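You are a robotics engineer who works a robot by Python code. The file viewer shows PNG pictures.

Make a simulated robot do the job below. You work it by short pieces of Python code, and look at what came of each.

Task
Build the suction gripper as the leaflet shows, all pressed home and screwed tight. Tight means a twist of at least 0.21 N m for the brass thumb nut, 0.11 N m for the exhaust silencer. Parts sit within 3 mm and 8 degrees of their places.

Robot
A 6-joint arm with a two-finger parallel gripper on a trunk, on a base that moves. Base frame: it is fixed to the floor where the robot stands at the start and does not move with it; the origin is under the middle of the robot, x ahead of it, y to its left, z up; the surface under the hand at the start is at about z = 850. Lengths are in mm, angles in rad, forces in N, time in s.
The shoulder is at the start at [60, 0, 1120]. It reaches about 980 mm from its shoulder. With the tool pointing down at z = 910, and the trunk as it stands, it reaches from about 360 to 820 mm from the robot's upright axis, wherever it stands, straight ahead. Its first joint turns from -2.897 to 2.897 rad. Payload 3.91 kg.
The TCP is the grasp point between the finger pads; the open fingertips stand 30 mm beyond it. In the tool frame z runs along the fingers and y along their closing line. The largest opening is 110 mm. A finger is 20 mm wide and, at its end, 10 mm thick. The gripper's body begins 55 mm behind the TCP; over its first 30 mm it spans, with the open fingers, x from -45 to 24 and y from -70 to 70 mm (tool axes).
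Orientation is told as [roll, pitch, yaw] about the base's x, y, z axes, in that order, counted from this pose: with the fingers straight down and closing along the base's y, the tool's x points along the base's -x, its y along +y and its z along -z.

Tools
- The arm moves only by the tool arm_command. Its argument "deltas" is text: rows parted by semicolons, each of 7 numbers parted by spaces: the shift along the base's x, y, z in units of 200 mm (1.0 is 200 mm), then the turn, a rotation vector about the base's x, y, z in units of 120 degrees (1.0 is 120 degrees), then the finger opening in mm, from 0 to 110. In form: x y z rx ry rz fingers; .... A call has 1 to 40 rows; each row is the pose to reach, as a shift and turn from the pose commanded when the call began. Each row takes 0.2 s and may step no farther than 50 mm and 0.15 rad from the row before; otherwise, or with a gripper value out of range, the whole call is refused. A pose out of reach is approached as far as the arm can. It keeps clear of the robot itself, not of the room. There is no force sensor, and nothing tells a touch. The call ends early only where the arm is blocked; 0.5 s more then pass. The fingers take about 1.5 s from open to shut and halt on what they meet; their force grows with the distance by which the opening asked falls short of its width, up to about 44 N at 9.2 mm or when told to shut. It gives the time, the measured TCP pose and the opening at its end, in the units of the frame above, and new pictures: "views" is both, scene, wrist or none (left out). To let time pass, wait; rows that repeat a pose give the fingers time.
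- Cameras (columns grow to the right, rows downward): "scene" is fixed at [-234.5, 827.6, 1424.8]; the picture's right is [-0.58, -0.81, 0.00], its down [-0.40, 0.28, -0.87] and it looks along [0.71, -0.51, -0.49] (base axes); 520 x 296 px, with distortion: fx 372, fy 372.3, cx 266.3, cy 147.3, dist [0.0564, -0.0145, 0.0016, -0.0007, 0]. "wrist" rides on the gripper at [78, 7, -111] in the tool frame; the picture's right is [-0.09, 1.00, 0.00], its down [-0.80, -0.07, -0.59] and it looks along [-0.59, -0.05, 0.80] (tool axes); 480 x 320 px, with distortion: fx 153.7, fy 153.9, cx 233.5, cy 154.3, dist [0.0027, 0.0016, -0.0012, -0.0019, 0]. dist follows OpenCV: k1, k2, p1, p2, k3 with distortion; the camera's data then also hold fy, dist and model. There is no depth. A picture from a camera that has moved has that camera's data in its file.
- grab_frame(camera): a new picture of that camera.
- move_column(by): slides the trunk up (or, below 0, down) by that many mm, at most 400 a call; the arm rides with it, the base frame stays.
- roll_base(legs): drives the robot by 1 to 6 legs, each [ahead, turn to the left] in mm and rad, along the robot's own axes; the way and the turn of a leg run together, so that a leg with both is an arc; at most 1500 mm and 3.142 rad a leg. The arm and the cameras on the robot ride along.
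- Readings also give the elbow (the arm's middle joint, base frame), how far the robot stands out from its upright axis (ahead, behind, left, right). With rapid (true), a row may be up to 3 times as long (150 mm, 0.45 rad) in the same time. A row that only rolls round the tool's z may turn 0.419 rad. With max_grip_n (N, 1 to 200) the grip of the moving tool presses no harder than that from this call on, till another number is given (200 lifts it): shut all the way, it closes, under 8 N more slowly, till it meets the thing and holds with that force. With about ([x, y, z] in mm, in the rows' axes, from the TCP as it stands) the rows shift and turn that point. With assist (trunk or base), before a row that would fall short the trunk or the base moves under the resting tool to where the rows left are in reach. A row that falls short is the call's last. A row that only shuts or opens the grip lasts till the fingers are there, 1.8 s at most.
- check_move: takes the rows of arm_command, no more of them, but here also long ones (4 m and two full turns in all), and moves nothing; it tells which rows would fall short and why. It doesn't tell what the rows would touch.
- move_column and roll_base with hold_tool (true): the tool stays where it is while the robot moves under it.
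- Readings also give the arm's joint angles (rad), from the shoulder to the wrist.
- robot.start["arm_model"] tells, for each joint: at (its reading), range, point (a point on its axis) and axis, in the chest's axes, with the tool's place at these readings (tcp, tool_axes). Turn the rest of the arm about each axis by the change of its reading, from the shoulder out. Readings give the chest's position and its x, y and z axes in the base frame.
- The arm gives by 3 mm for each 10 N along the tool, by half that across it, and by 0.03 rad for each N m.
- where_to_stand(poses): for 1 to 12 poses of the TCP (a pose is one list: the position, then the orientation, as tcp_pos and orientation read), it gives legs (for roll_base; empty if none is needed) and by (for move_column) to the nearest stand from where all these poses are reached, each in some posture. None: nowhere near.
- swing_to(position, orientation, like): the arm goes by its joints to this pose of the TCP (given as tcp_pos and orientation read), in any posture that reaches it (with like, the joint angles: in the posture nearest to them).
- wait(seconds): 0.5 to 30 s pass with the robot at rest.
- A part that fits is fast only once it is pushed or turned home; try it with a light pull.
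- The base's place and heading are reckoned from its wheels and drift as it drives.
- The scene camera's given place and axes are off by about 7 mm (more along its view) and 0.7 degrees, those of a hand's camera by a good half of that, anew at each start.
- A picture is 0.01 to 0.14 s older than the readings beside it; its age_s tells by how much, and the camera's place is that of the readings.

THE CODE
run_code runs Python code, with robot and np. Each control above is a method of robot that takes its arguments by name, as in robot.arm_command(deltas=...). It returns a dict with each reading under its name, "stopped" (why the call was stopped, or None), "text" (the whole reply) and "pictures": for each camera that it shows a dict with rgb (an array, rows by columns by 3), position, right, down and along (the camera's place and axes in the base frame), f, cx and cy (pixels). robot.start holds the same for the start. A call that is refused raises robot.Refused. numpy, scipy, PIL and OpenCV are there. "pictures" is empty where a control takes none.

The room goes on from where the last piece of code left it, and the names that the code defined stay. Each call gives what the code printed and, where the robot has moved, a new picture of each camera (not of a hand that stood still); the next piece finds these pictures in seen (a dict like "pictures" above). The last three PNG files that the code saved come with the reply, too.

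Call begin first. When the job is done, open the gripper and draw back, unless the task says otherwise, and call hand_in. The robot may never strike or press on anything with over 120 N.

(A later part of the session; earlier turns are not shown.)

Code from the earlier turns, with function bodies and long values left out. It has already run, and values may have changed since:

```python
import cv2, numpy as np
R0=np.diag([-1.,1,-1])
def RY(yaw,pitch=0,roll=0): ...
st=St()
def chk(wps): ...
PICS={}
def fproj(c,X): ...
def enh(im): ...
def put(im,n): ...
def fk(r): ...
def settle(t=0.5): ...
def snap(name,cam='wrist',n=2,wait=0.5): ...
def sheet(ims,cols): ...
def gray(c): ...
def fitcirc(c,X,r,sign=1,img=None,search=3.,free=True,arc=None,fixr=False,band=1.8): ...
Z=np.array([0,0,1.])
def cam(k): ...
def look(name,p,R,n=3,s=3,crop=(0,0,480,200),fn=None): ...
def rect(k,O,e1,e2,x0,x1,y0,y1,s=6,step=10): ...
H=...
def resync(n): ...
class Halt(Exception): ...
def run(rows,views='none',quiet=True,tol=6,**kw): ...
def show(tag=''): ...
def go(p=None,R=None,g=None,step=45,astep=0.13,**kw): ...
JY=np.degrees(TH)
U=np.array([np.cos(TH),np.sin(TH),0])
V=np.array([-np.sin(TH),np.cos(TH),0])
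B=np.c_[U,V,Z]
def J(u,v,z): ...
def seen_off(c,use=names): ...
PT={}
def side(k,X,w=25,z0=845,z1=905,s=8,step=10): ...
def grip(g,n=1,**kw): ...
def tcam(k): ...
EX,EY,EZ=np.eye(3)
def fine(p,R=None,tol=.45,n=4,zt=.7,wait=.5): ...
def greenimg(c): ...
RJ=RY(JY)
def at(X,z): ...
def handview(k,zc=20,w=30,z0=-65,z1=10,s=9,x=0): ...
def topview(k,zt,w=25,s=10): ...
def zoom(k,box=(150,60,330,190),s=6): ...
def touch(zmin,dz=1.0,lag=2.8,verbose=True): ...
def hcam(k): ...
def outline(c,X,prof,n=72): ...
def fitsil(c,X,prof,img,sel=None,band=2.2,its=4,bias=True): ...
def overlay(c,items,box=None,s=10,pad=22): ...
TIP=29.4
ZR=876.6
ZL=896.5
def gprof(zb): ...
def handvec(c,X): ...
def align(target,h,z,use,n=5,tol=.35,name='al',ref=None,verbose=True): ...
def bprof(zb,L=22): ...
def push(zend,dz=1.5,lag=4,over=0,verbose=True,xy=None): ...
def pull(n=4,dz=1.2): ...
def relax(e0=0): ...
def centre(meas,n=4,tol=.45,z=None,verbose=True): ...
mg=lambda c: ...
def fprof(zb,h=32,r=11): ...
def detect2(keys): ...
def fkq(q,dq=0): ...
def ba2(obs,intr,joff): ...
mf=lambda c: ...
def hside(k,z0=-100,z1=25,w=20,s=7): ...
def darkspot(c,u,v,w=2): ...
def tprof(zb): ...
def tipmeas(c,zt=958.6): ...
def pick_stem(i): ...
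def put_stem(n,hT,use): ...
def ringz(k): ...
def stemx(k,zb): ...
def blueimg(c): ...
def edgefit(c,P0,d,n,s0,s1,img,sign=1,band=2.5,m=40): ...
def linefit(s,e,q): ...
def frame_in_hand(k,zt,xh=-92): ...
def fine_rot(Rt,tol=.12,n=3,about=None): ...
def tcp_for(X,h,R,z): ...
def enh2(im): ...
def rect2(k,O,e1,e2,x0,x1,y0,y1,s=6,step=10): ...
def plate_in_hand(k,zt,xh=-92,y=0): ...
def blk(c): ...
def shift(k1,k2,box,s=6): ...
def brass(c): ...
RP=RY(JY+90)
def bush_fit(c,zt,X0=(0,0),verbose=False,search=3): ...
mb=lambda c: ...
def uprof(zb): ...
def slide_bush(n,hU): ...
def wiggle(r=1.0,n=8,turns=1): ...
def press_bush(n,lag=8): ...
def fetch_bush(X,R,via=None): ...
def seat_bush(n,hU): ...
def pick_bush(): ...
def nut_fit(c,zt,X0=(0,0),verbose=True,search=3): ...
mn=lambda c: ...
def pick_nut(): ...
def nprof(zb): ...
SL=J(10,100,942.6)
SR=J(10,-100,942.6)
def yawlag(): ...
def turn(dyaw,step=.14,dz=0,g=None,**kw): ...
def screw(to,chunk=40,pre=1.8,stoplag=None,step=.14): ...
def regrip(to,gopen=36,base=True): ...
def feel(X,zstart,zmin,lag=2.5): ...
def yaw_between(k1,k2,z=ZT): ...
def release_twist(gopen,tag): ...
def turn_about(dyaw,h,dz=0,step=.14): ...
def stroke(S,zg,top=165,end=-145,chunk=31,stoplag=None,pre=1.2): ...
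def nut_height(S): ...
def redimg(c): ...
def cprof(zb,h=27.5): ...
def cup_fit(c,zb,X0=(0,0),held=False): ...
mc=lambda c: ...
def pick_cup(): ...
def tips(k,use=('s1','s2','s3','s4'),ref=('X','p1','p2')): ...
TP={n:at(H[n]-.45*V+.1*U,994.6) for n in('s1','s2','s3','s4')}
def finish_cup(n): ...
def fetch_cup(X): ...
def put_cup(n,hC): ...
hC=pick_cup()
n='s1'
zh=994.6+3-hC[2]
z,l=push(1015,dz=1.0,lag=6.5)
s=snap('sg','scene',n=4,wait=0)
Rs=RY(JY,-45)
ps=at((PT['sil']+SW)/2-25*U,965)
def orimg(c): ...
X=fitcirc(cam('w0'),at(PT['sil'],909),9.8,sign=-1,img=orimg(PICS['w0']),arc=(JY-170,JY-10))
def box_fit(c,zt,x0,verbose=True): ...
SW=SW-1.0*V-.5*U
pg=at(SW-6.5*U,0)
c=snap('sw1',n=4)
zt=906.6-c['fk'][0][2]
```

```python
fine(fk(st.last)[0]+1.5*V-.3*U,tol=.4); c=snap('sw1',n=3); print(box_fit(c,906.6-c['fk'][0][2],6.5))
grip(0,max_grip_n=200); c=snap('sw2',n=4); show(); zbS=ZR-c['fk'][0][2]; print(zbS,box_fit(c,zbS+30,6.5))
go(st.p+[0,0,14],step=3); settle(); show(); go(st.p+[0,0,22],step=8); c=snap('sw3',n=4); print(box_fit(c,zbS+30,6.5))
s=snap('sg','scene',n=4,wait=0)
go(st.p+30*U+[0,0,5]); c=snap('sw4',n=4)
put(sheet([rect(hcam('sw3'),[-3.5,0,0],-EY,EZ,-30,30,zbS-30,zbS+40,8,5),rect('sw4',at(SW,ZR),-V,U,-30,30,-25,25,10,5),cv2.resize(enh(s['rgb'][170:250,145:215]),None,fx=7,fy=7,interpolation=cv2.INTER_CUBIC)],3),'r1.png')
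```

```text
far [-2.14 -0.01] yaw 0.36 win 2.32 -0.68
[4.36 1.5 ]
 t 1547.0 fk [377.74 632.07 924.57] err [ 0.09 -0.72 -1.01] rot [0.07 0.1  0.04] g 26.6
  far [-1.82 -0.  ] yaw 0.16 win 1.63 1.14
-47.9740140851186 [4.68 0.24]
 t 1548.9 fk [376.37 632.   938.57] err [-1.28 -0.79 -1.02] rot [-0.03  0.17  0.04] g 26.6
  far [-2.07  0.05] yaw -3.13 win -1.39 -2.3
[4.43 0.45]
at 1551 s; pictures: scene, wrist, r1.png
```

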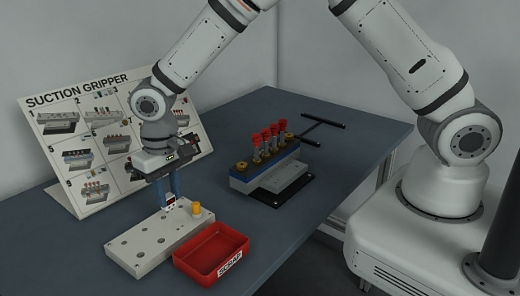

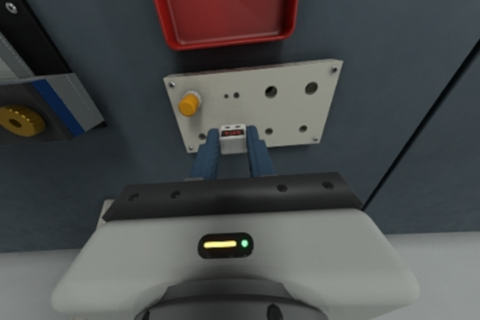

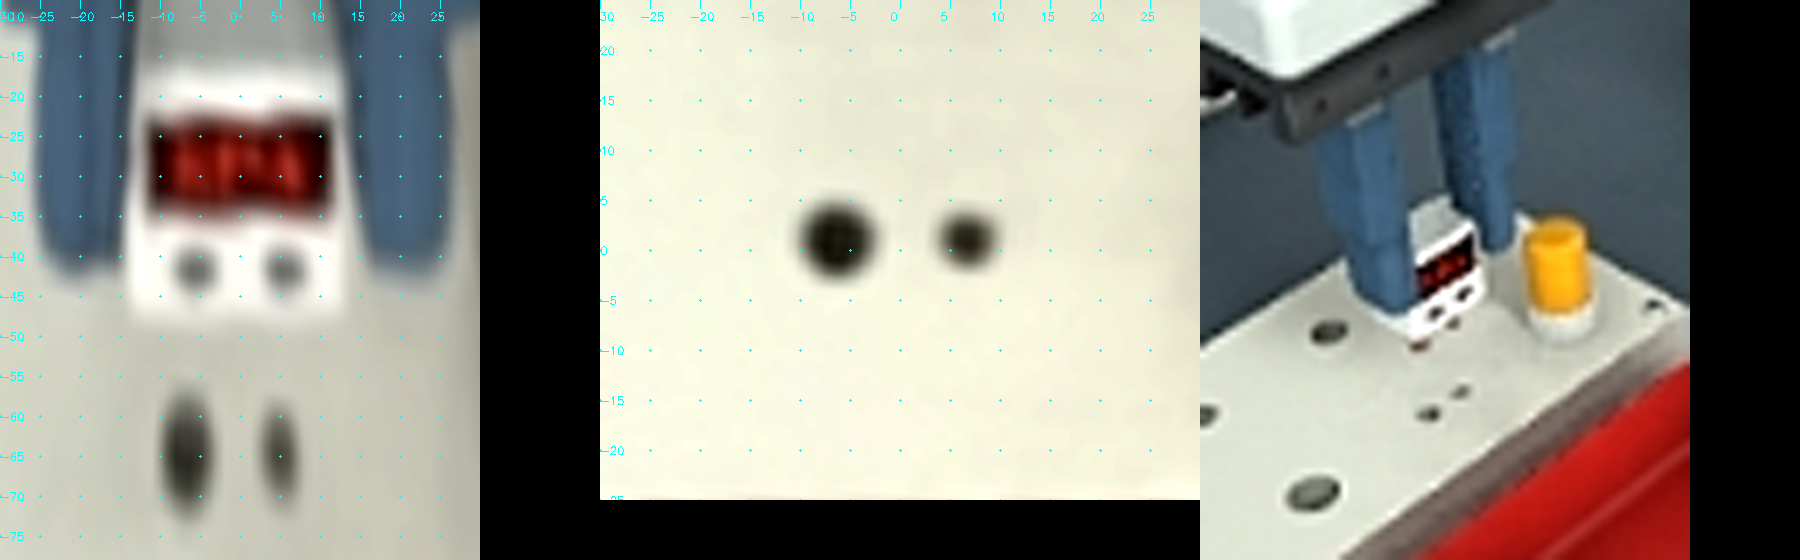

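```python
def holes(k,L):
    c=cam(k); return [fitcirc(c,at(X,ZR),r)[0] for X,r in L]
G=[(PT['g1'],7.3),(PT['g2'],7.3)]; PH=[(SW+6.4*V+U,3.8),(SW-6.6*V+U,2.8)]
g2=np.mean(holes('sw2',G),0)
for k in('sw3','sw4'):
    g=np.mean(holes(k,G),0); ph=holes(k,PH); m=np.mean(ph,0)-g+g2; print(k,handvec(PICS['sw2'],m),(ph[0]-ph[1])@B,(g-g2)@B)
for k in('sw2','sw3','sw4'):
    hc=hcam(k); Gy=gray(hc)
    print(k,'front bottom',linefit(*edgefit(hc,[-4,.25,zbS],EY,-EX,-10,10,Gy,band=2.5)),'far top',linefit(*edgefit(hc,[15.5,.25,zbS+30],EY,EX,-9,9,Gy,band=2.5)))
put(sheet([rect(hcam(k),[0,0,zbS+30],-EY,EX,-25,25,-25,25,10,5) for k in('sw2','sw3','sw4')],3),'r1.png')
```

```text
sw3 [  5.92   0.18 -47.98] [ 0.04 12.95  0.  ] [-0.62 -0.21  0.  ]
sw4 [  5.69   0.26 -47.98] [-0.01 12.97  0.  ] [ 0.12 -0.7   0.  ]
sw2 front bottom [-0.53 -0.  ] far top [-0.83 -0.  ]
sw3 front bottom [-0.44  0.  ] far top [-1.13  0.06]
sw4 front bottom [-0.38 -0.  ] far top [-0.32 -0.  ]
at 1551 s; pictures: r1.png
```

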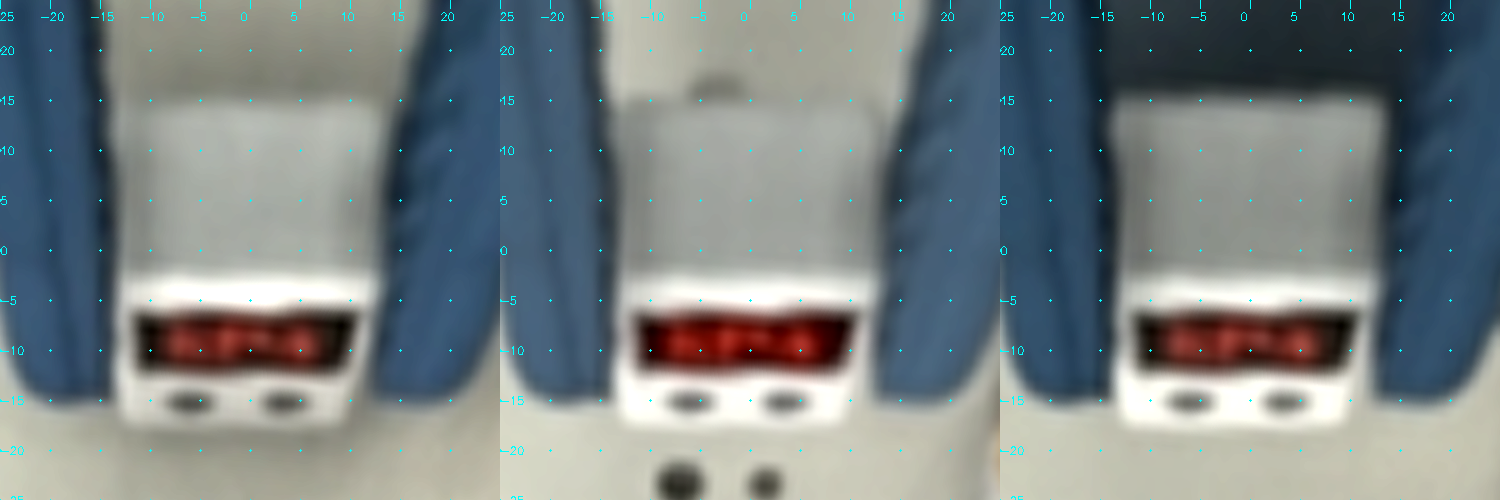

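```python
hS=np.array([5.8,.25,zbS-11]); PM=(H['p1']+H['p2'])/2
go(at(st.p,1080),step=30); go(tcp_for(PM,hS,RJ,1080),RJ); go(tcp_for(PM,hS,RJ,990),step=20); print(fine_rot(RJ,tol=.2))
align(PM,hS,990,['p1','p2'],tol=.6,n=3); cc=cam('al'); dX=seen_off(cc,['p1','p2'])[0]-seen_off(cc,['X'])[0]; print('dX',dX@B)
a=zoom('al',(200,90,270,165),8)
go(st.p-[0,0,29],step=7)
def refX(cc): o,m=seen_off(cc,['X']); return o+dX,m
align(PM,hS,960.5,None,ref=refX,tol=.35,n=7)
s=snap('sg','scene',n=4,wait=0)
put(sheet([a,cv2.resize(enh(s['rgb'][105:205,225:325]),None,fx=8,fy=8,interpolation=cv2.INTER_CUBIC)],2),'r1.png')
```

```text
[-0.12  0.04 -0.05]
align 0 n 2 off [0.28 0.15] err [-0.26  1.76] z 990.0 rot [ 0.12 -0.04  0.05]
align 1 n 2 off [-0.59  0.15] err [-0.19 -0.57] z 989.3 rot [0.06 0.06 0.05]
align 2 n 2 off [-0.05 -0.05] err [0.95 0.11] z 989.3 rot [0.09 0.01 0.05]
dX [0.14 0.09 0.  ]
align 0 n 1 off [0.02 0.11] err [0.56 0.01] z 961.2 rot [ 0.15 -0.02 -0.06]
align 1 n 1 off [0.04 0.06] err [ 0.59 -0.04] z 961.2 rot [ 0.15 -0.02 -0.06]
align 2 n 1 off [-0.12 -0.18] err [-0.86  0.14] z 960.9 rot [ 0.12  0.03 -0.06]
align 3 n 1 off [-0.41  0.27] err [-0.2  -0.65] z 960.5 rot [0.12 0.03 0.05]
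align 4 n 1 off [-0.04  0.11] err [0.67 0.04] z 960.5 rot [0.12 0.03 0.05]
align 5 n 1 off [-0.49  0.21] err [-0.38  1.09] z 960.9 rot [ 0.09  0.08 -0.06]
align 6 n 1 off [-0.84  0.47] err [ 0.39 -0.21] z 961.2 rot [0.09 0.08 0.05]
at 1567 s; pictures: scene, wrist, r1.png
```

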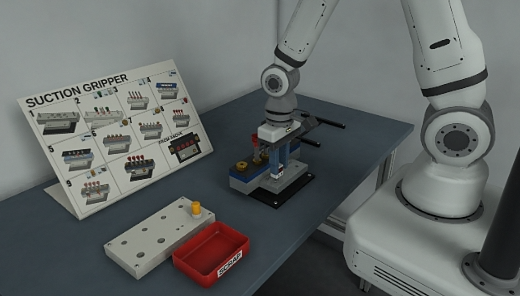

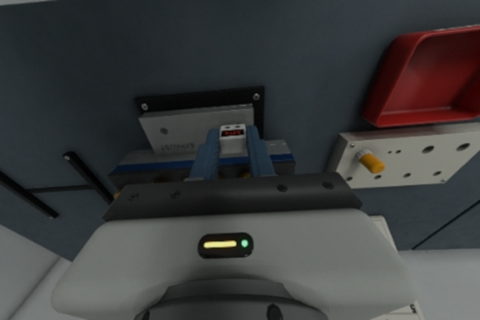

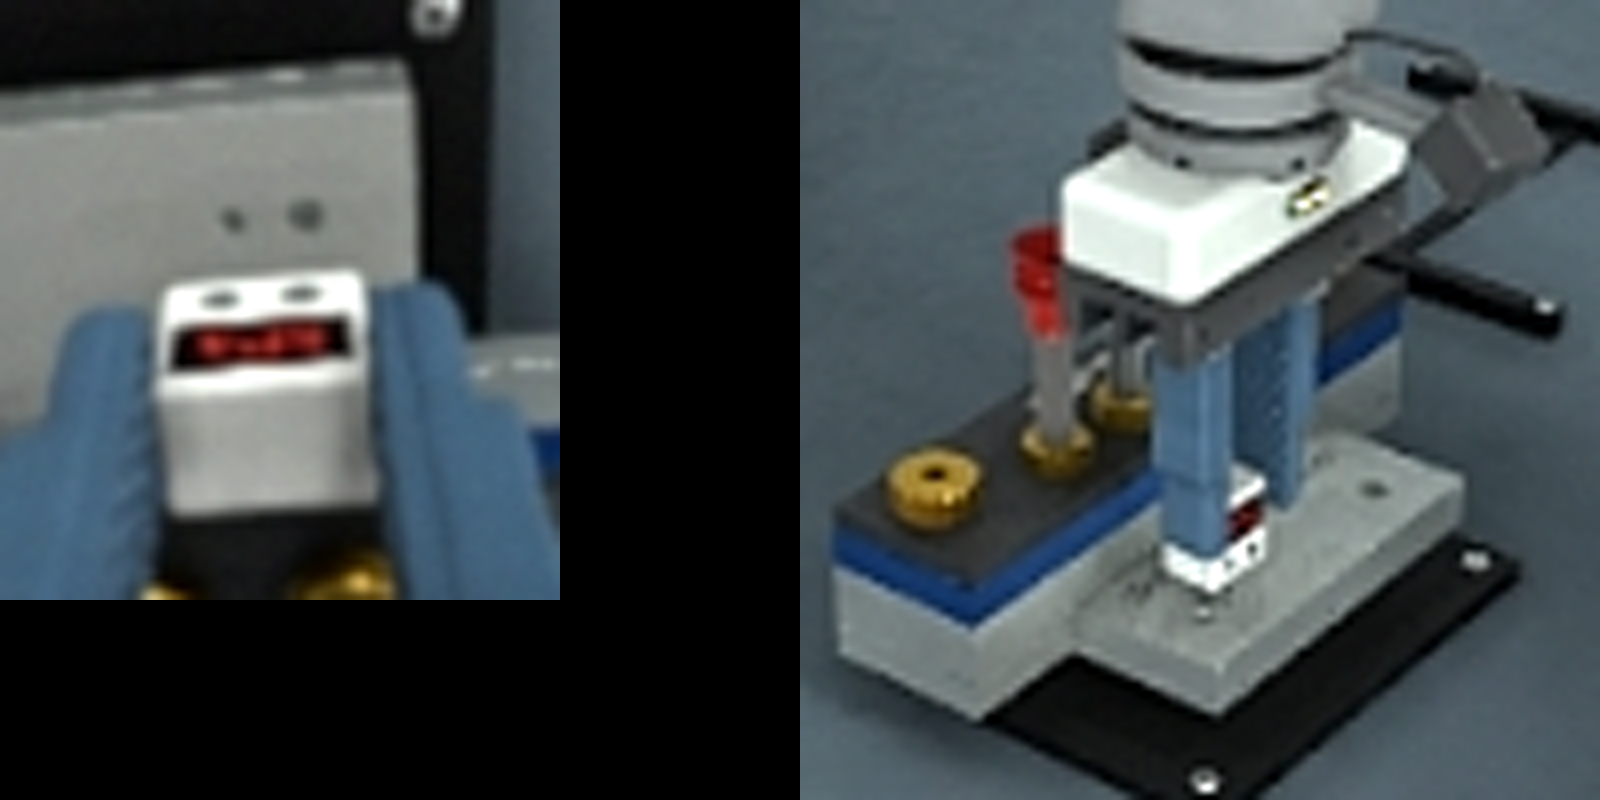

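```python
z,l=push(ZL-zbS-1.5,dz=1,lag=3.2); print('switch bottom',z+zbS)
c=snap('in1',n=3); show(); o,m=refX(cam('in1')); p,R=c['fk']; print('err',(PM+o-p-R@R0@hS)@B)
hc=hcam(c); print(linefit(*edgefit(hc,[-4,.25,zbS],EY,-EX,-10,10,gray(hc),band=2.5)))
s=snap('sg','scene',n=4,wait=0)
put(sheet([zoom('in1',(200,90,270,165),8),cv2.resize(enh(s['rgb'][105:205,225:325]),None,fx=8,fy=8,interpolation=cv2.INTER_CUBIC)],2),'r1.png')
```

```text
push z(lag|du,dv): 960.3(0.1|0.3,-0.7) 960.1(0.9|0.3,-0.7) 957.8(-0.4|0.2,-0.7) 956.7(-0.4|0.6,-0.6) 955.3(-0.9|0.9,-0.5) 955.3(0.1|0.9,-0.5) 954.5(0.3|1.4,-0.4) 953.7(0.6|1.4,-0.4) 952.5(0.3|1.1,-0.2) 952.5(1.3|1.1,-0.2) 951.1(0.9|0.8,-0.3) 950.4(1.2|0.4,-0.3) 949.7(1.5|1.0,-0.5) 949.3(2.1|0.6,-0.5) 948.6(2.4|1.0,-0.2) 948.6(3.4|1.0,-0.2) -> z 948.60 lag 3.4 g 26.6
switch bottom 900.621841374438
 t 1575.4 fk [377.52 370.15 948.6 ] err [ 0.39 -1.04  3.6 ] rot [ 0.36 -0.23  0.01] g 26.6
err [ 0.08 -0.12  6.72]
[-0.45 -0.  ]
at 1575 s; pictures: scene, wrist, r1.png
```

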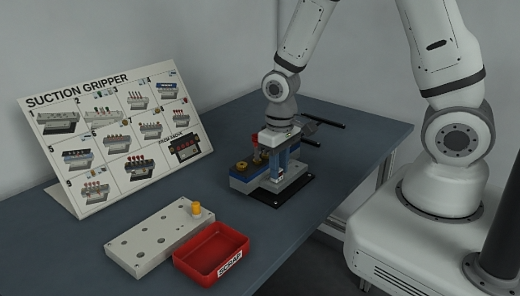

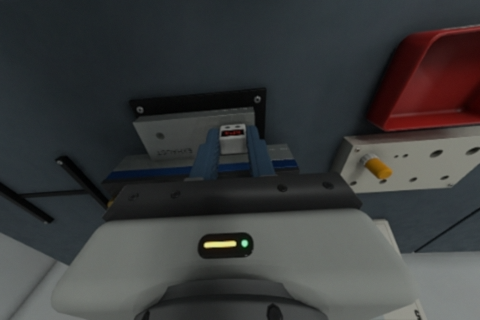

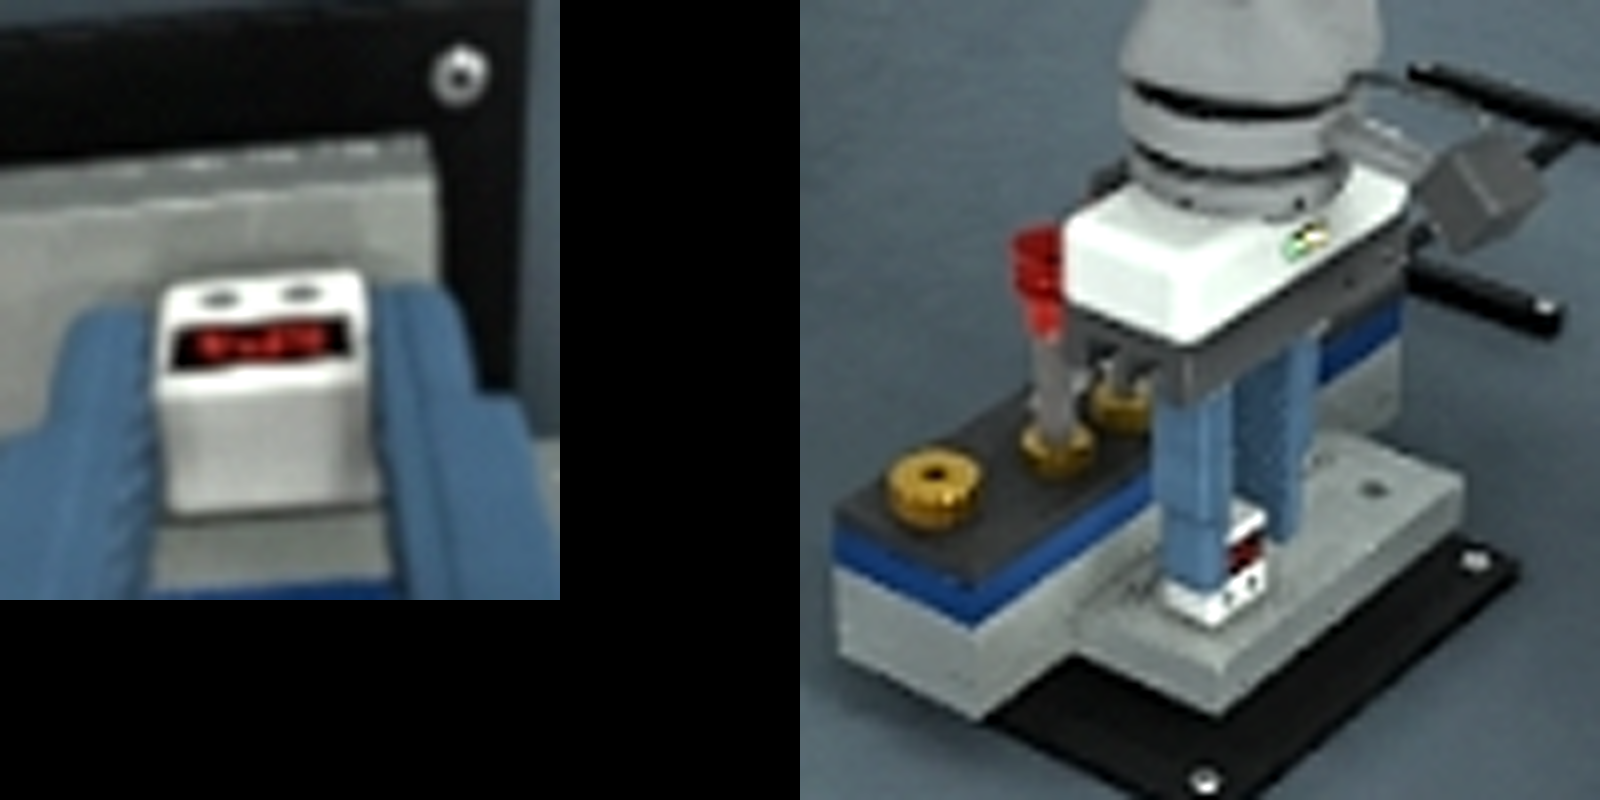

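```python
z,l=push(ZL-zbS-1.5,dz=1,lag=4.5); print('switch bottom',z+zbS)
c=snap('in2',n=3); hc=hcam(c); print(linefit(*edgefit(hc,[-4,.25,zbS],EY,-EX,-10,10,gray(hc),band=2.5)))
if z+zbS<897.5:
    relax(); show(); pull(3); relax()
put(zoom('in2',(200,90,270,165),8),'r1.png')
```

```text
push z(lag|du,dv): 947.9(0.3|0.1,0.0) 945.8(-0.8|-0.0,-0.3) 945.0(-0.6|0.3,0.5) 944.7(0.1|0.1,0.3) 944.3(0.7|-0.4,0.5) 944.0(1.4|0.3,0.7) 944.0(2.4|-0.4,0.5) 944.0(3.4|-0.4,0.5) 944.0(4.4|-0.4,0.5) 943.6(5.0|0.3,0.7) -> z 943.64 lag 5.0 g 26.6
switch bottom 895.6616202247717
[-0.58 -0.  ]
 t 1582.5 fk [376.66 370.31 944.34] err [-0.47 -0.89  0.71] rot [ 0.01 -0.11  0.02] g 26.6
pull cmd/fk: 944.8/944.3 946.0/944.4 947.2/944.7
at 1586 s; pictures: scene, wrist, r1.png
```

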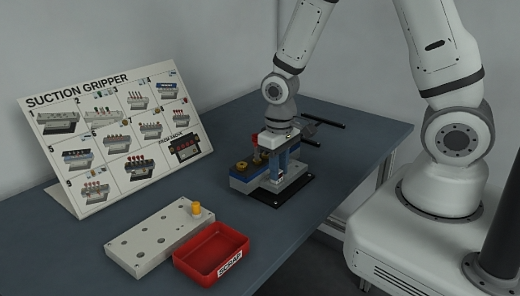

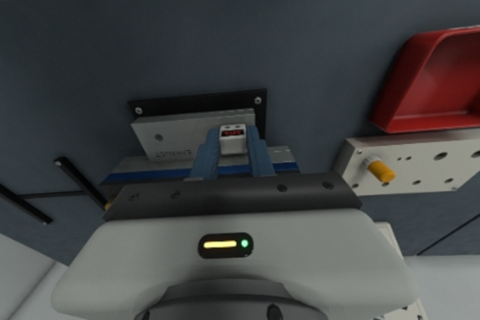

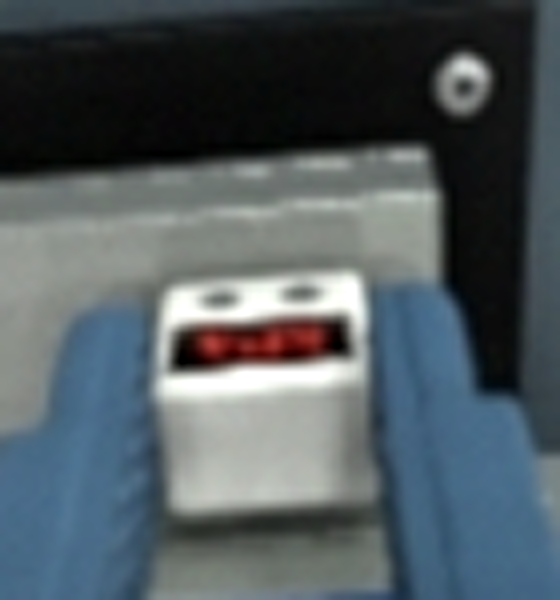

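```python
grip(38); go(st.p-3*U); go(st.p+[0,0,35],step=8); go(at(st.p,1080),step=25,g=34)
def sprof(zb): return [(9.5,zb+9),(9.5,zb+33),(7,zb+36)]
def sil_fit(c,zb):
    hc=hcam(c); r=fitsil(hc,(0,0),sprof(zb),orimg(c),band=3)
    top=fitsil(hc,r[0],sprof(zb),orimg(c),sel=lambda N,P:(P[:,2]>zb+25)&(N[:,0]>.45),bias=False)
    bot=fitsil(hc,r[0],sprof(zb),orimg(c),sel=lambda N,P:(P[:,2]<zb+14)&(N[:,0]<-.6),bias=False)
    print('  sil',r,'top',top[0],'low',bot[0]); return r[0]
SI=np.array([397.3,585.9,912.6])
go(at(SI,1080)); go(at(SI,952),step=25); ms=lambda c: sil_fit(c,ZR-c['fk'][0][2])
centre(ms,n=2,tol=.8); go(st.p-[0,0,26],step=8); centre(ms,z=926,tol=.45,n=5)
grip(0,max_grip_n=200); c=snap('si2',n=4); show(); zbI=ZR-c['fk'][0][2]; h=sil_fit(c,zbI)
go(st.p+[0,0,14],step=3); settle(); show(); go(st.p+[0,0,22],step=8); c=snap('si3',n=4); h=sil_fit(c,zbI)
s=snap('sg','scene',n=4,wait=0)
go(st.p+25*U+[0,0,5]); c=snap('si4',n=4)
G=[(SW+6.4*V+U,3.8),(SW-6.6*V+U,2.8),(PT['g1'],7.3)]; g2=np.mean(holes('si2',G),0)
X,r,rms,q=fitcirc(cam('si4'),at(SI,ZR),5.2); print(r,rms,handvec(PICS['si2'],X-np.mean(holes('si4',G),0)+g2))
put(sheet([overlay(hcam('si3'),[(h,sprof(zbI))],pad=26),cv2.resize(enh(s['rgb'][160:240,160:230]),None,fx=8,fy=8,interpolation=cv2.INTER_CUBIC)],2),'r1.png')
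```

```text
sil (array([3.16, 1.82]), np.float64(-0.52), 0.1) top [2.39 1.83] low [3.84 1.62]
centre 0 [3.16 1.82] z 951.5
  sil (array([-0.32,  0.73]), np.float64(-0.59), 0.12) top [-1.14  0.8 ] low [0.4  0.58]
centre 1 [-0.32  0.73] z 950.9
  sil (array([-0.63,  0.37]), np.float64(-0.62), 0.16) top [-1.31  0.23] low [0.07 0.41]
centre 0 [-0.63  0.37] z 924.9
  sil (array([-0.47, -0.07]), np.float64(-0.64), 0.15) top [-1.2  -0.18] low [ 0.24 -0.09]
centre 1 [-0.47 -0.07] z 926.5
  sil (array([-0.37, -0.06]), np.float64(-0.62), 0.16) top [-1.05 -0.1 ] low [ 0.31 -0.06]
centre 2 [-0.37 -0.06] z 926.5
  sil (array([-0.06,  0.58]), np.float64(-0.62), 0.14) top [-0.74  0.42] low [0.65 0.56]
centre 3 [-0.06  0.58] z 925.5
 t 1600.9 fk [397.95 586.03 925.49] err [-0.42 -0.93 -0.62] rot [-0.03 -0.1   0.06] g 17.5
  sil (array([-0.04,  0.18]), np.float64(-0.55), 0.12) top [-0.76  0.35] low [0.63 0.12]
 t 1602.9 fk [397.79 585.81 939.89] err [-0.59 -1.15 -0.23] rot [ 0.01 -0.14  0.05] g 17.5
  sil (array([-0.27,  0.09]), np.float64(-0.63), 0.15) top [-0.93  0.23] low [0.51 0.1 ]
5.002872861293367 0.16179556626153677 [ -0.7    0.44 -48.89]
at 1605 s; pictures: scene, wrist, r1.png
```

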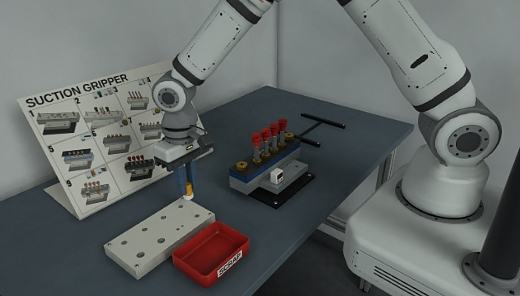

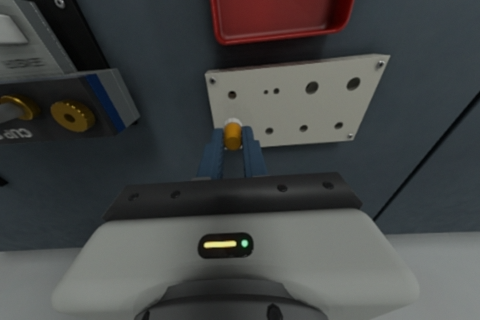

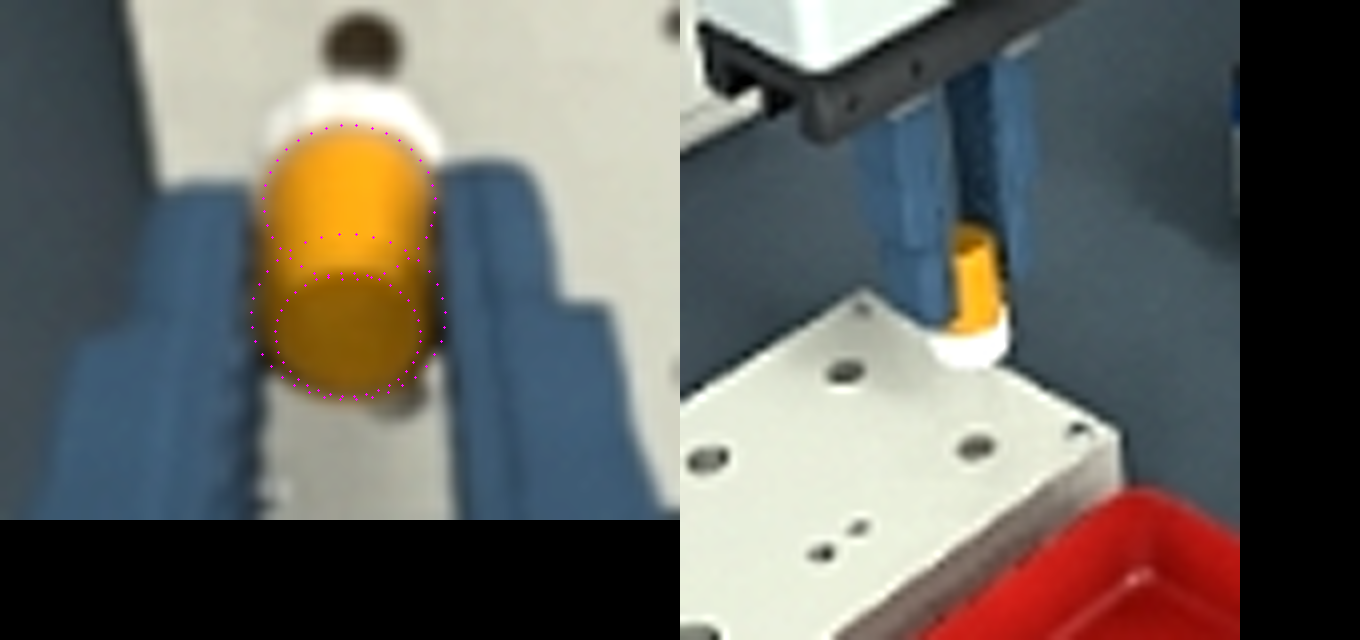

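```python
hI=np.array([-.5,.25,zbI-8]); XP=at(H['X'],ZL)
go(at(st.p,1080),step=30); go(at(XP,1080),RJ); st.yaw=JY; turn(-130-JY,step=.3); RX=RY(-130); print(st.last['text'])
go(tcp_for(XP,hI,RX,1000),RX,step=20); print(fine_rot(RX,tol=.2)); fine(tcp_for(XP,hI,RX,1000)); c=snap('x0',n=4)
im=enh(c['rgb']); im=cv2.resize(im[:200],None,fx=3,fy=3,interpolation=cv2.INTER_CUBIC)
for X in(XP,at(SR,948.5),at(SL,948.5)):
    u,v=fproj(cam('x0'),X)[0]; cv2.circle(im,(int(u*3+1.5),int(v*3+1.5)),3,(0,255,255),1)
put(im,'r1.png')
```

```text
t: 1610.6
tcp_pos: [408.9, 283.9, 1078.2]
orientation: [-0.003, -0.001, -2.267]
grip_width: 17.5
joint angles: [-0.03, 0.058, 0.0, 2.293, 0.002, 0.792, 2.55]
elbow: [133.8, 202.0, 1520.0]
joints allow a turn about the tool's z of: [0.349, -5.411]
trunk travel left (down, up): [-545.0, 65.0]
robot x, y, heading: [10.7, 172.6, 0.249]
stands out: [504.0, 260.0, 263.0, 263.0]
chest position: [13.5, 173.3, 1121.4]
chest axes: [[0.9684, 0.2495, -0.0001], [-0.2495, 0.9684, 0.0], [0.0001, 0.0, 1.0]]
[-0.04 -0.09 -0.15]
at 1617 s; pictures: scene, wrist, r1.png
```

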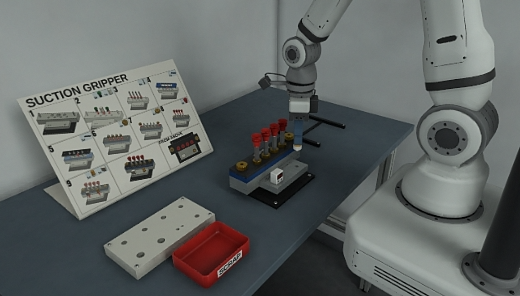

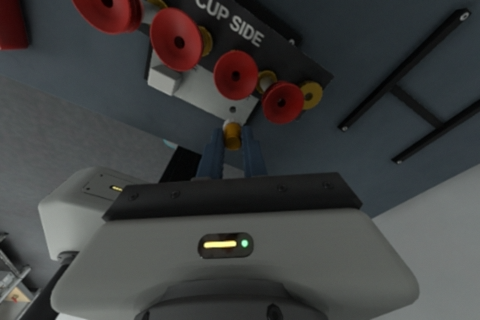

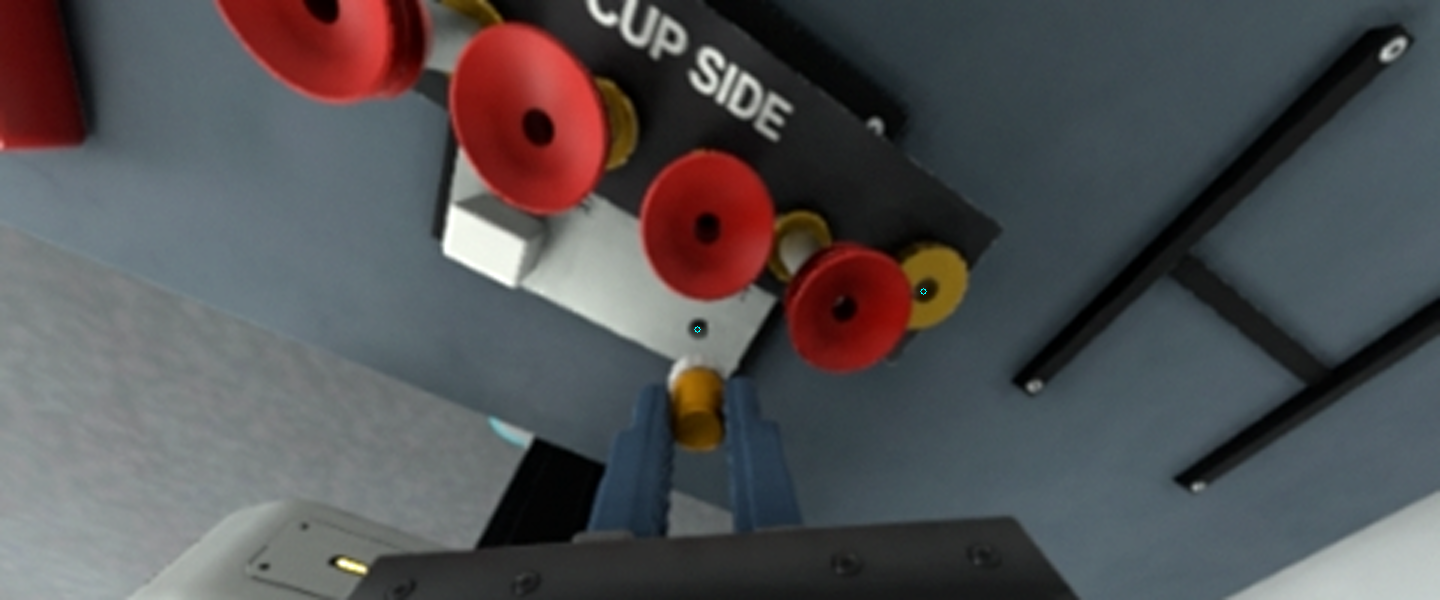

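```python
for y in(-150,-153,-155): print(y,end=' '); chk([(st.p,RY(y))])
offs=[]
for z in(1000,995,990,985):
    go(at(st.p,z)); c=snap('x1',n=2); o,m=seen_off(cam('x1'),['X'])
    if m: offs.append(o); print(z,o@B)
bias=np.mean(offs,0); print('bias',bias@B)
XB=XP+bias
go(at(st.p,966),step=6); fine(tcp_for(XB,hI,RX,958),tol=.4,n=6); show()
z,l=push(ZL-zbI,dz=1,lag=2.2); print('flange above ledge',z+zbI-ZL)
c=snap('x2',n=3); s=snap('sg','scene',n=4,wait=0); sil_fit(c,zbI)
put(sheet([zoom('x2',(170,60,330,190),5),cv2.resize(enh(s['rgb'][90:205,235:335]),None,fx=7,fy=7,interpolation=cv2.INTER_CUBIC)],2),'r1.png')
```

```text
-150 every row is in reach
-153 every row is in reach
-155 every row is in reach
1000 [ 0.26 -0.19  0.  ]
995 [ 0.02 -0.22  0.  ]
990 [-0.26  0.38  0.  ]
985 [-0.34  0.23  0.  ]
bias [-0.08  0.05  0.  ]
 t 1627.9 fk [409.69 287.14 958.26] err [-0.5  -0.47 -0.31] rot [ 0.06 -0.02  0.15] g 17.5
push z(lag|du,dv): 956.8(-0.4|-1.8,-0.7) 956.9(0.6|-0.0,-0.0) 954.7(-0.5|-0.7,0.0) 954.7(0.5|-0.7,0.0) 953.3(0.1|-0.3,-0.0) 953.0(0.7|-0.5,0.0) 951.2(-0.0|0.6,-0.3) 949.5(-0.8|-1.0,-0.5) 949.8(0.6|0.0,-0.9) 949.8(1.6|0.0,-0.9) 949.1(1.9|-0.3,-0.7) 949.1(2.9|-0.3,-1.3) -> z 949.12 lag 2.9 g 17.4
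flange above ledge 3.729080505540878
  sil (array([ 2.  , -0.06]), np.float64(-1.27), 0.15) top [ 0.24 -0.12] low [ 2.07 -1.66]
at 1635 s; pictures: scene, wrist, r1.png
```

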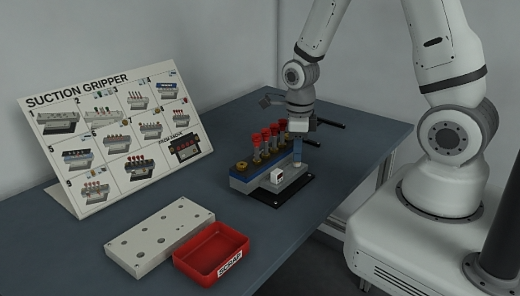

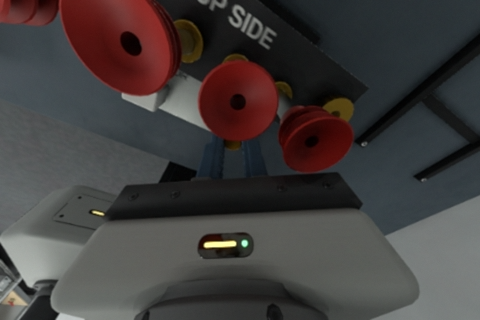

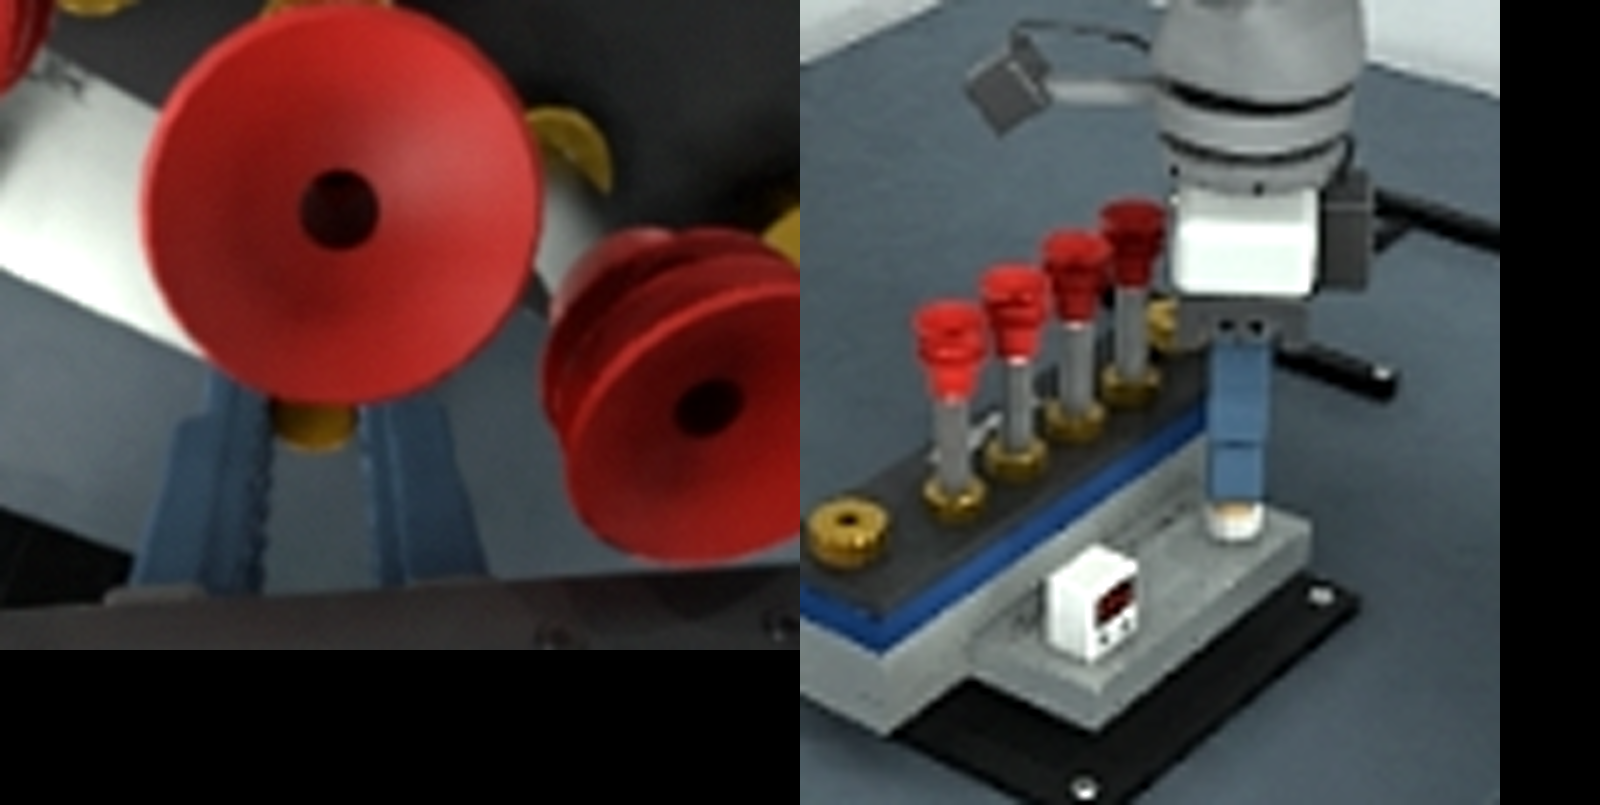

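```python
go(st.p+[0,0,1.5],tol=10); p0=st.p.copy(); settle(); f0=fk(st.last)[0]
for d in(2.5*V,-2.5*V,-2.5*U,0*U):
    go(p0+d,tol=10); settle(); print(d@B,(fk(st.last)[0]-f0)@B)
st.yaw=-130
z,yl=screw(-154,chunk=12,pre=1.6); print(z,st.last['joint angles'])
```

```text
[0.  2.5 0. ] [-0.31  1.64 -0.7 ]
[-0.  -2.5  0. ] [-0.54  0.13 -0.7 ]
[-2.5  0.   0. ] [-0.43  0.63  0.17]
[0. 0. 0.] [0. 0. 0.]
screw -142:z949.8 L0.17 (-0.2,-1.7) | -154:z949.5 L0.24 (-0.8,-1.3) g 17.4
949.4724901960915 [-0.033, 0.356, 0.0, 2.395, -0.002, 0.389, 2.971]
at 1642 s; pictures: scene, wrist
```

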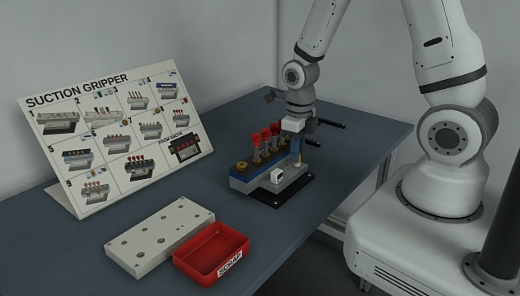

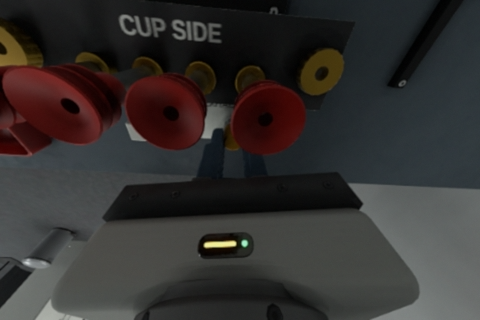

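```python
PX=at(st.p,948.6)+.4*V
YA,YB=-129,-154
def sstroke(zc,pre=1.6,look_=False):
    Ra,Rb=RY(YA),RY(YB); p=at(PX,zc); pl=at(PX,zc-pre)
    run([(p,Rb,0),(p,Rb,25)],tol=8)
    if look_: snap('xo',n=2); snap('sg','scene',n=4,wait=0)
    run([(p,RY((YA+YB)/2),25),(p,Ra,25),(p,Ra,25),(p,Ra,0)],tol=8,max_grip_n=200); l0=yawlag(); z0=fk(st.last)[0][2]
    rows=[(pl,Ra,0)]+[(pl,RY(YA+(YB-YA)*i/4),0) for i in range(1,5)]+[(pl,Rb,0)]
    run(rows,tol=8); settle(); st.yaw=YB
    return z0,fk(st.last)[0][2],l0,yawlag(),st.last['grip_width'],(fk(st.last)[0]-XP)@B
for i in range(3):
    r=sstroke(949.2,look_=(i==2)); print(np.round(r[:5],2),r[5][:2])
put(sheet([zoom('xo',(170,60,330,190),5),cv2.resize(enh(PICS['sg']['rgb'][130:205,260:335]),None,fx=9,fy=9,interpolation=cv2.INTER_CUBIC)],2),'r1.png')
```

```text
[948.07 948.07   0.04  -0.07  17.4 ] [ 0.28 -0.01]
[947.9  948.07   0.36   0.26  17.6 ] [0.29 0.54]
[948.07 947.72   0.17   0.09  17.5 ] [-0.31  0.06]
at 1655 s; pictures: scene, wrist, r1.png
```

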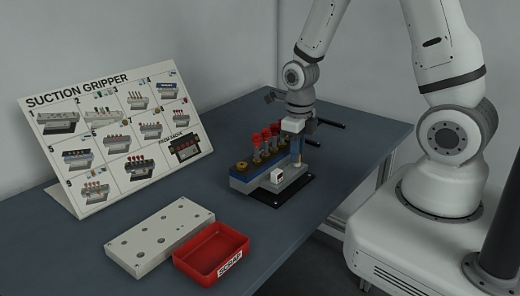

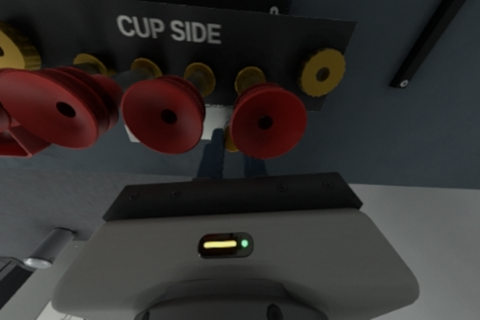

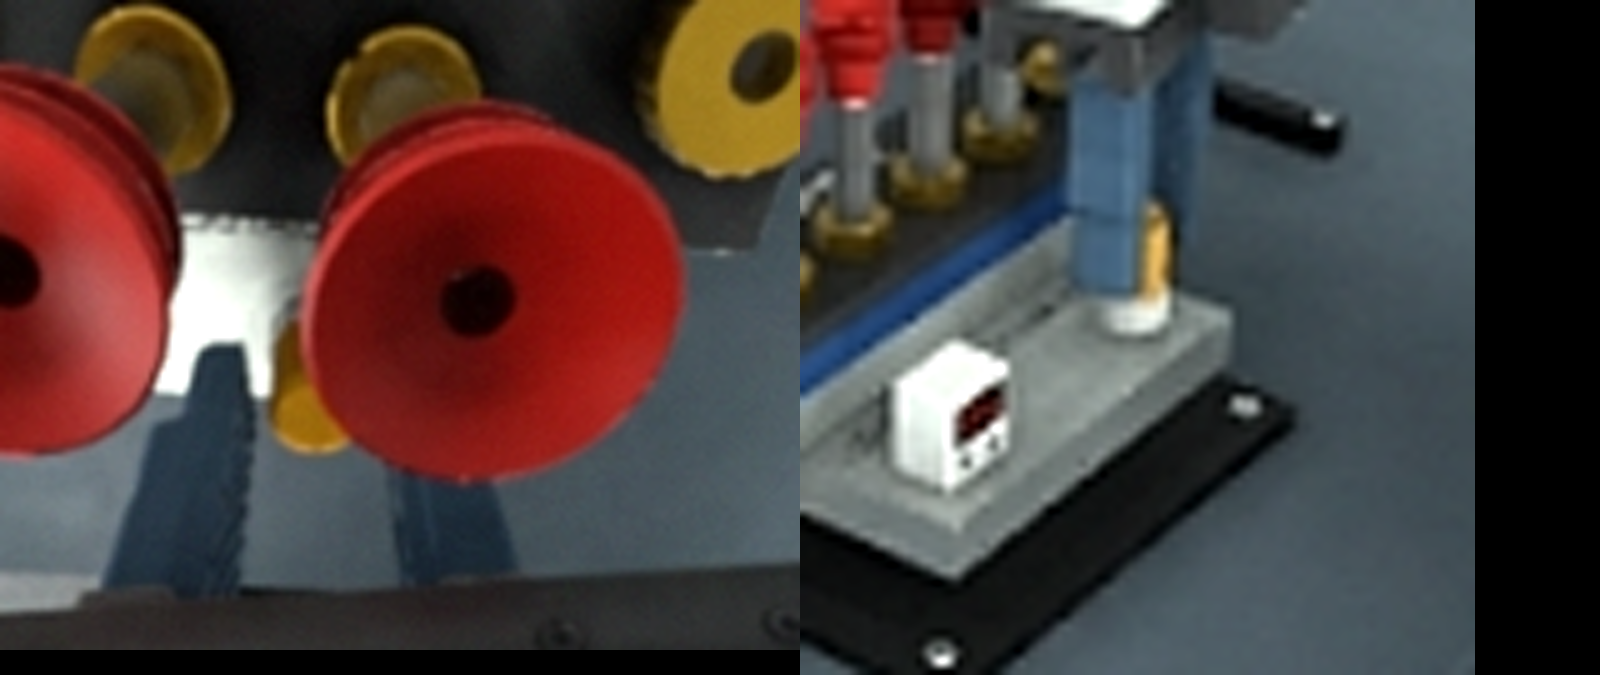

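```python
NS=4
def strokes(n,zc=949.2,stop=.55):
    global NS
    out=[]
    for i in range(n):
        r=sstroke(zc); NS+=1; out.append('%d:%.1f>%.1f L%.2f>%.2f'%(NS,*r[:4]))
        if r[3]-r[2]>stop and r[3]>.55: break
    print(' | '.join(out))
def sil_height():
    p=at(PX,949.2); run([(p,RY(YB),0),(p,RY(YB),27)],tol=8); go(at(PX,975),step=8); 
    grip(0); fine(at(XP,970),tol=.9,n=2); z,l=push(955,dz=1,lag=2.2); relax(); go(at(PX,975),step=5); grip(27); go(at(PX,949.2),step=6); grip(25,n=1) if False else None
    print('silencer top',round(z-TIP,2),'above ledge',round(z-TIP-ZL,2)); return z-TIP
def sstroke(zc,pre=1.6,look_=False):
    Ra,Rb=RY(YA),RY(YB); p=at(PX,zc); pl=at(PX,zc-pre)
    if st.g==0: run([(p,Rb,0),(p,Rb,25)],tol=8)
    g=st.g
    if look_: snap('xo',n=2); snap('sg','scene',n=4,wait=0)
    run([(p,RY((2*YB+YA)/3),g),(p,RY((YB+2*YA)/3),g),(p,Ra,g),(p,Ra,g),(p,Ra,0)],tol=8,max_grip_n=200); l0=yawlag(); z0=fk(st.last)[0][2]
    rows=[(pl,Ra,0)]+[(pl,RY(YA+(YB-YA)*i/4),0) for i in range(1,5)]+[(pl,Rb,0)]
    run(rows,tol=8); settle(); st.yaw=YB
    return z0,fk(st.last)[0][2],l0,yawlag(),st.last['grip_width'],(fk(st.last)[0]-XP)@B
strokes(20); sil_height()
```

```text
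5:948.8>948.1 L0.33>0.44 | 6:948.1>948.1 L0.41>-0.09 | 7:948.1>948.4 L0.16>0.02 | 8:949.8>949.5 L-0.15>0.04 | 9:949.1>948.8 L0.17>0.02 | 10:948.4>948.4 L0.35>-0.01 | 11:950.2>949.5 L0.33>-0.03 | 12:949.8>949.1 L0.37>0.22 | 13:948.1>948.4 L0.30>0.20 | 14:948.8>948.4 L0.08>0.23 | 15:948.8>948.8 L0.18>-0.02 | 16:948.4>948.4 L0.28>0.19 | 17:949.1>948.4 L0.26>0.44 | 18:948.8>948.8 L0.01>0.03 | 19:948.4>948.1 L-0.20>0.13 | 20:948.1>948.1 L0.16>0.29 | 21:948.1>948.1 L-0.07>0.38 | 22:948.1>948.1 L0.16>0.23 | 23:948.6>948.8 L0.15>0.38 | 24:948.4>948.1 L0.02>-0.12
push z(lag|du,dv): 968.5(-0.1|0.4,-0.0) 968.5(0.9|0.4,-0.0) 967.1(0.5|0.4,-0.0) 967.1(1.5|0.4,-0.0) 965.5(1.0|1.0,1.0) 964.8(1.3|1.3,0.3) 964.1(1.6|1.4,1.0) 963.9(2.4|0.8,0.8) -> z 963.91 lag 2.4 g 0.0
silencer top 934.51 above ledge 38.01
at 1755 s; pictures: scene, wrist
```

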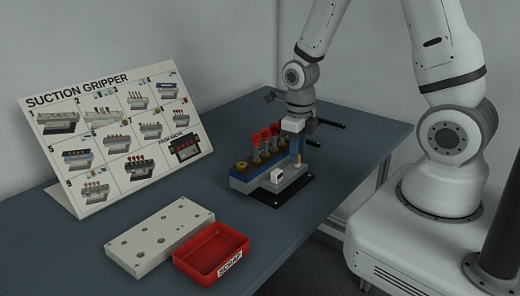

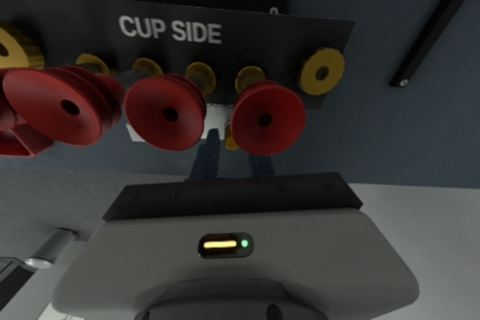

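```python
import inspect
strokes(12)
print(st.last['grip_width'])
```

```text
25:948.6>948.6 L0.20>-0.04 | 26:948.6>948.1 L0.17>0.35 | 27:948.3>948.6 L-0.01>0.45 | 28:949.3>948.8 L0.25>0.22 | 29:948.1>948.1 L0.09>0.29 | 30:949.5>948.8 L0.07>0.06 | 31:948.8>948.8 L0.04>0.44 | 32:948.8>948.8 L0.14>0.16 | 33:949.1>948.8 L0.30>0.31 | 34:948.1>947.7 L0.05>0.12 | 35:948.1>948.1 L0.21>0.22 | 36:948.1>948.1 L-0.14>-0.02
17.5
at 1807 s; pictures: scene, wrist
```

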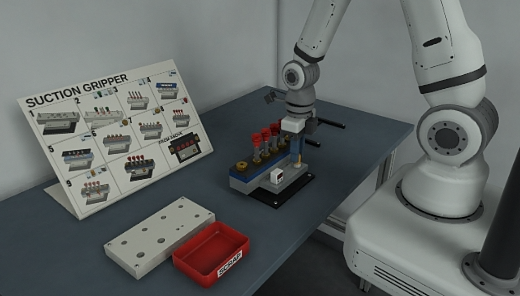

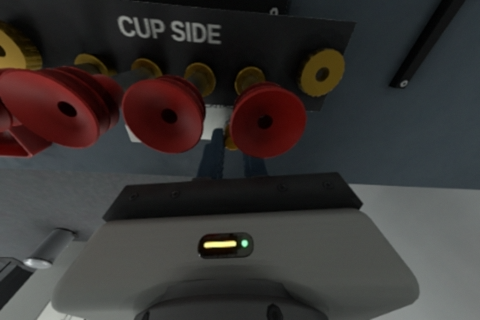

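```python
h=sil_height()
```

```text
push z(lag|du,dv): 968.1(-1.3|-0.9,-0.7) 966.7(-1.7|-0.9,-0.7) 966.7(-0.7|-0.9,-0.7) 964.9(-1.5|-0.2,-0.7) 963.5(-1.9|-0.0,-0.0) 963.2(-1.2|0.0,-0.0) 963.2(-0.2|0.0,-0.2) 963.2(0.8|0.0,-0.2) 963.2(1.8|0.4,-0.6) 963.2(2.8|0.4,-0.6) -> z 963.18 lag 2.8 g 0.1
silencer top 933.78 above ledge 37.28
at 1822 s; pictures: scene, wrist
```

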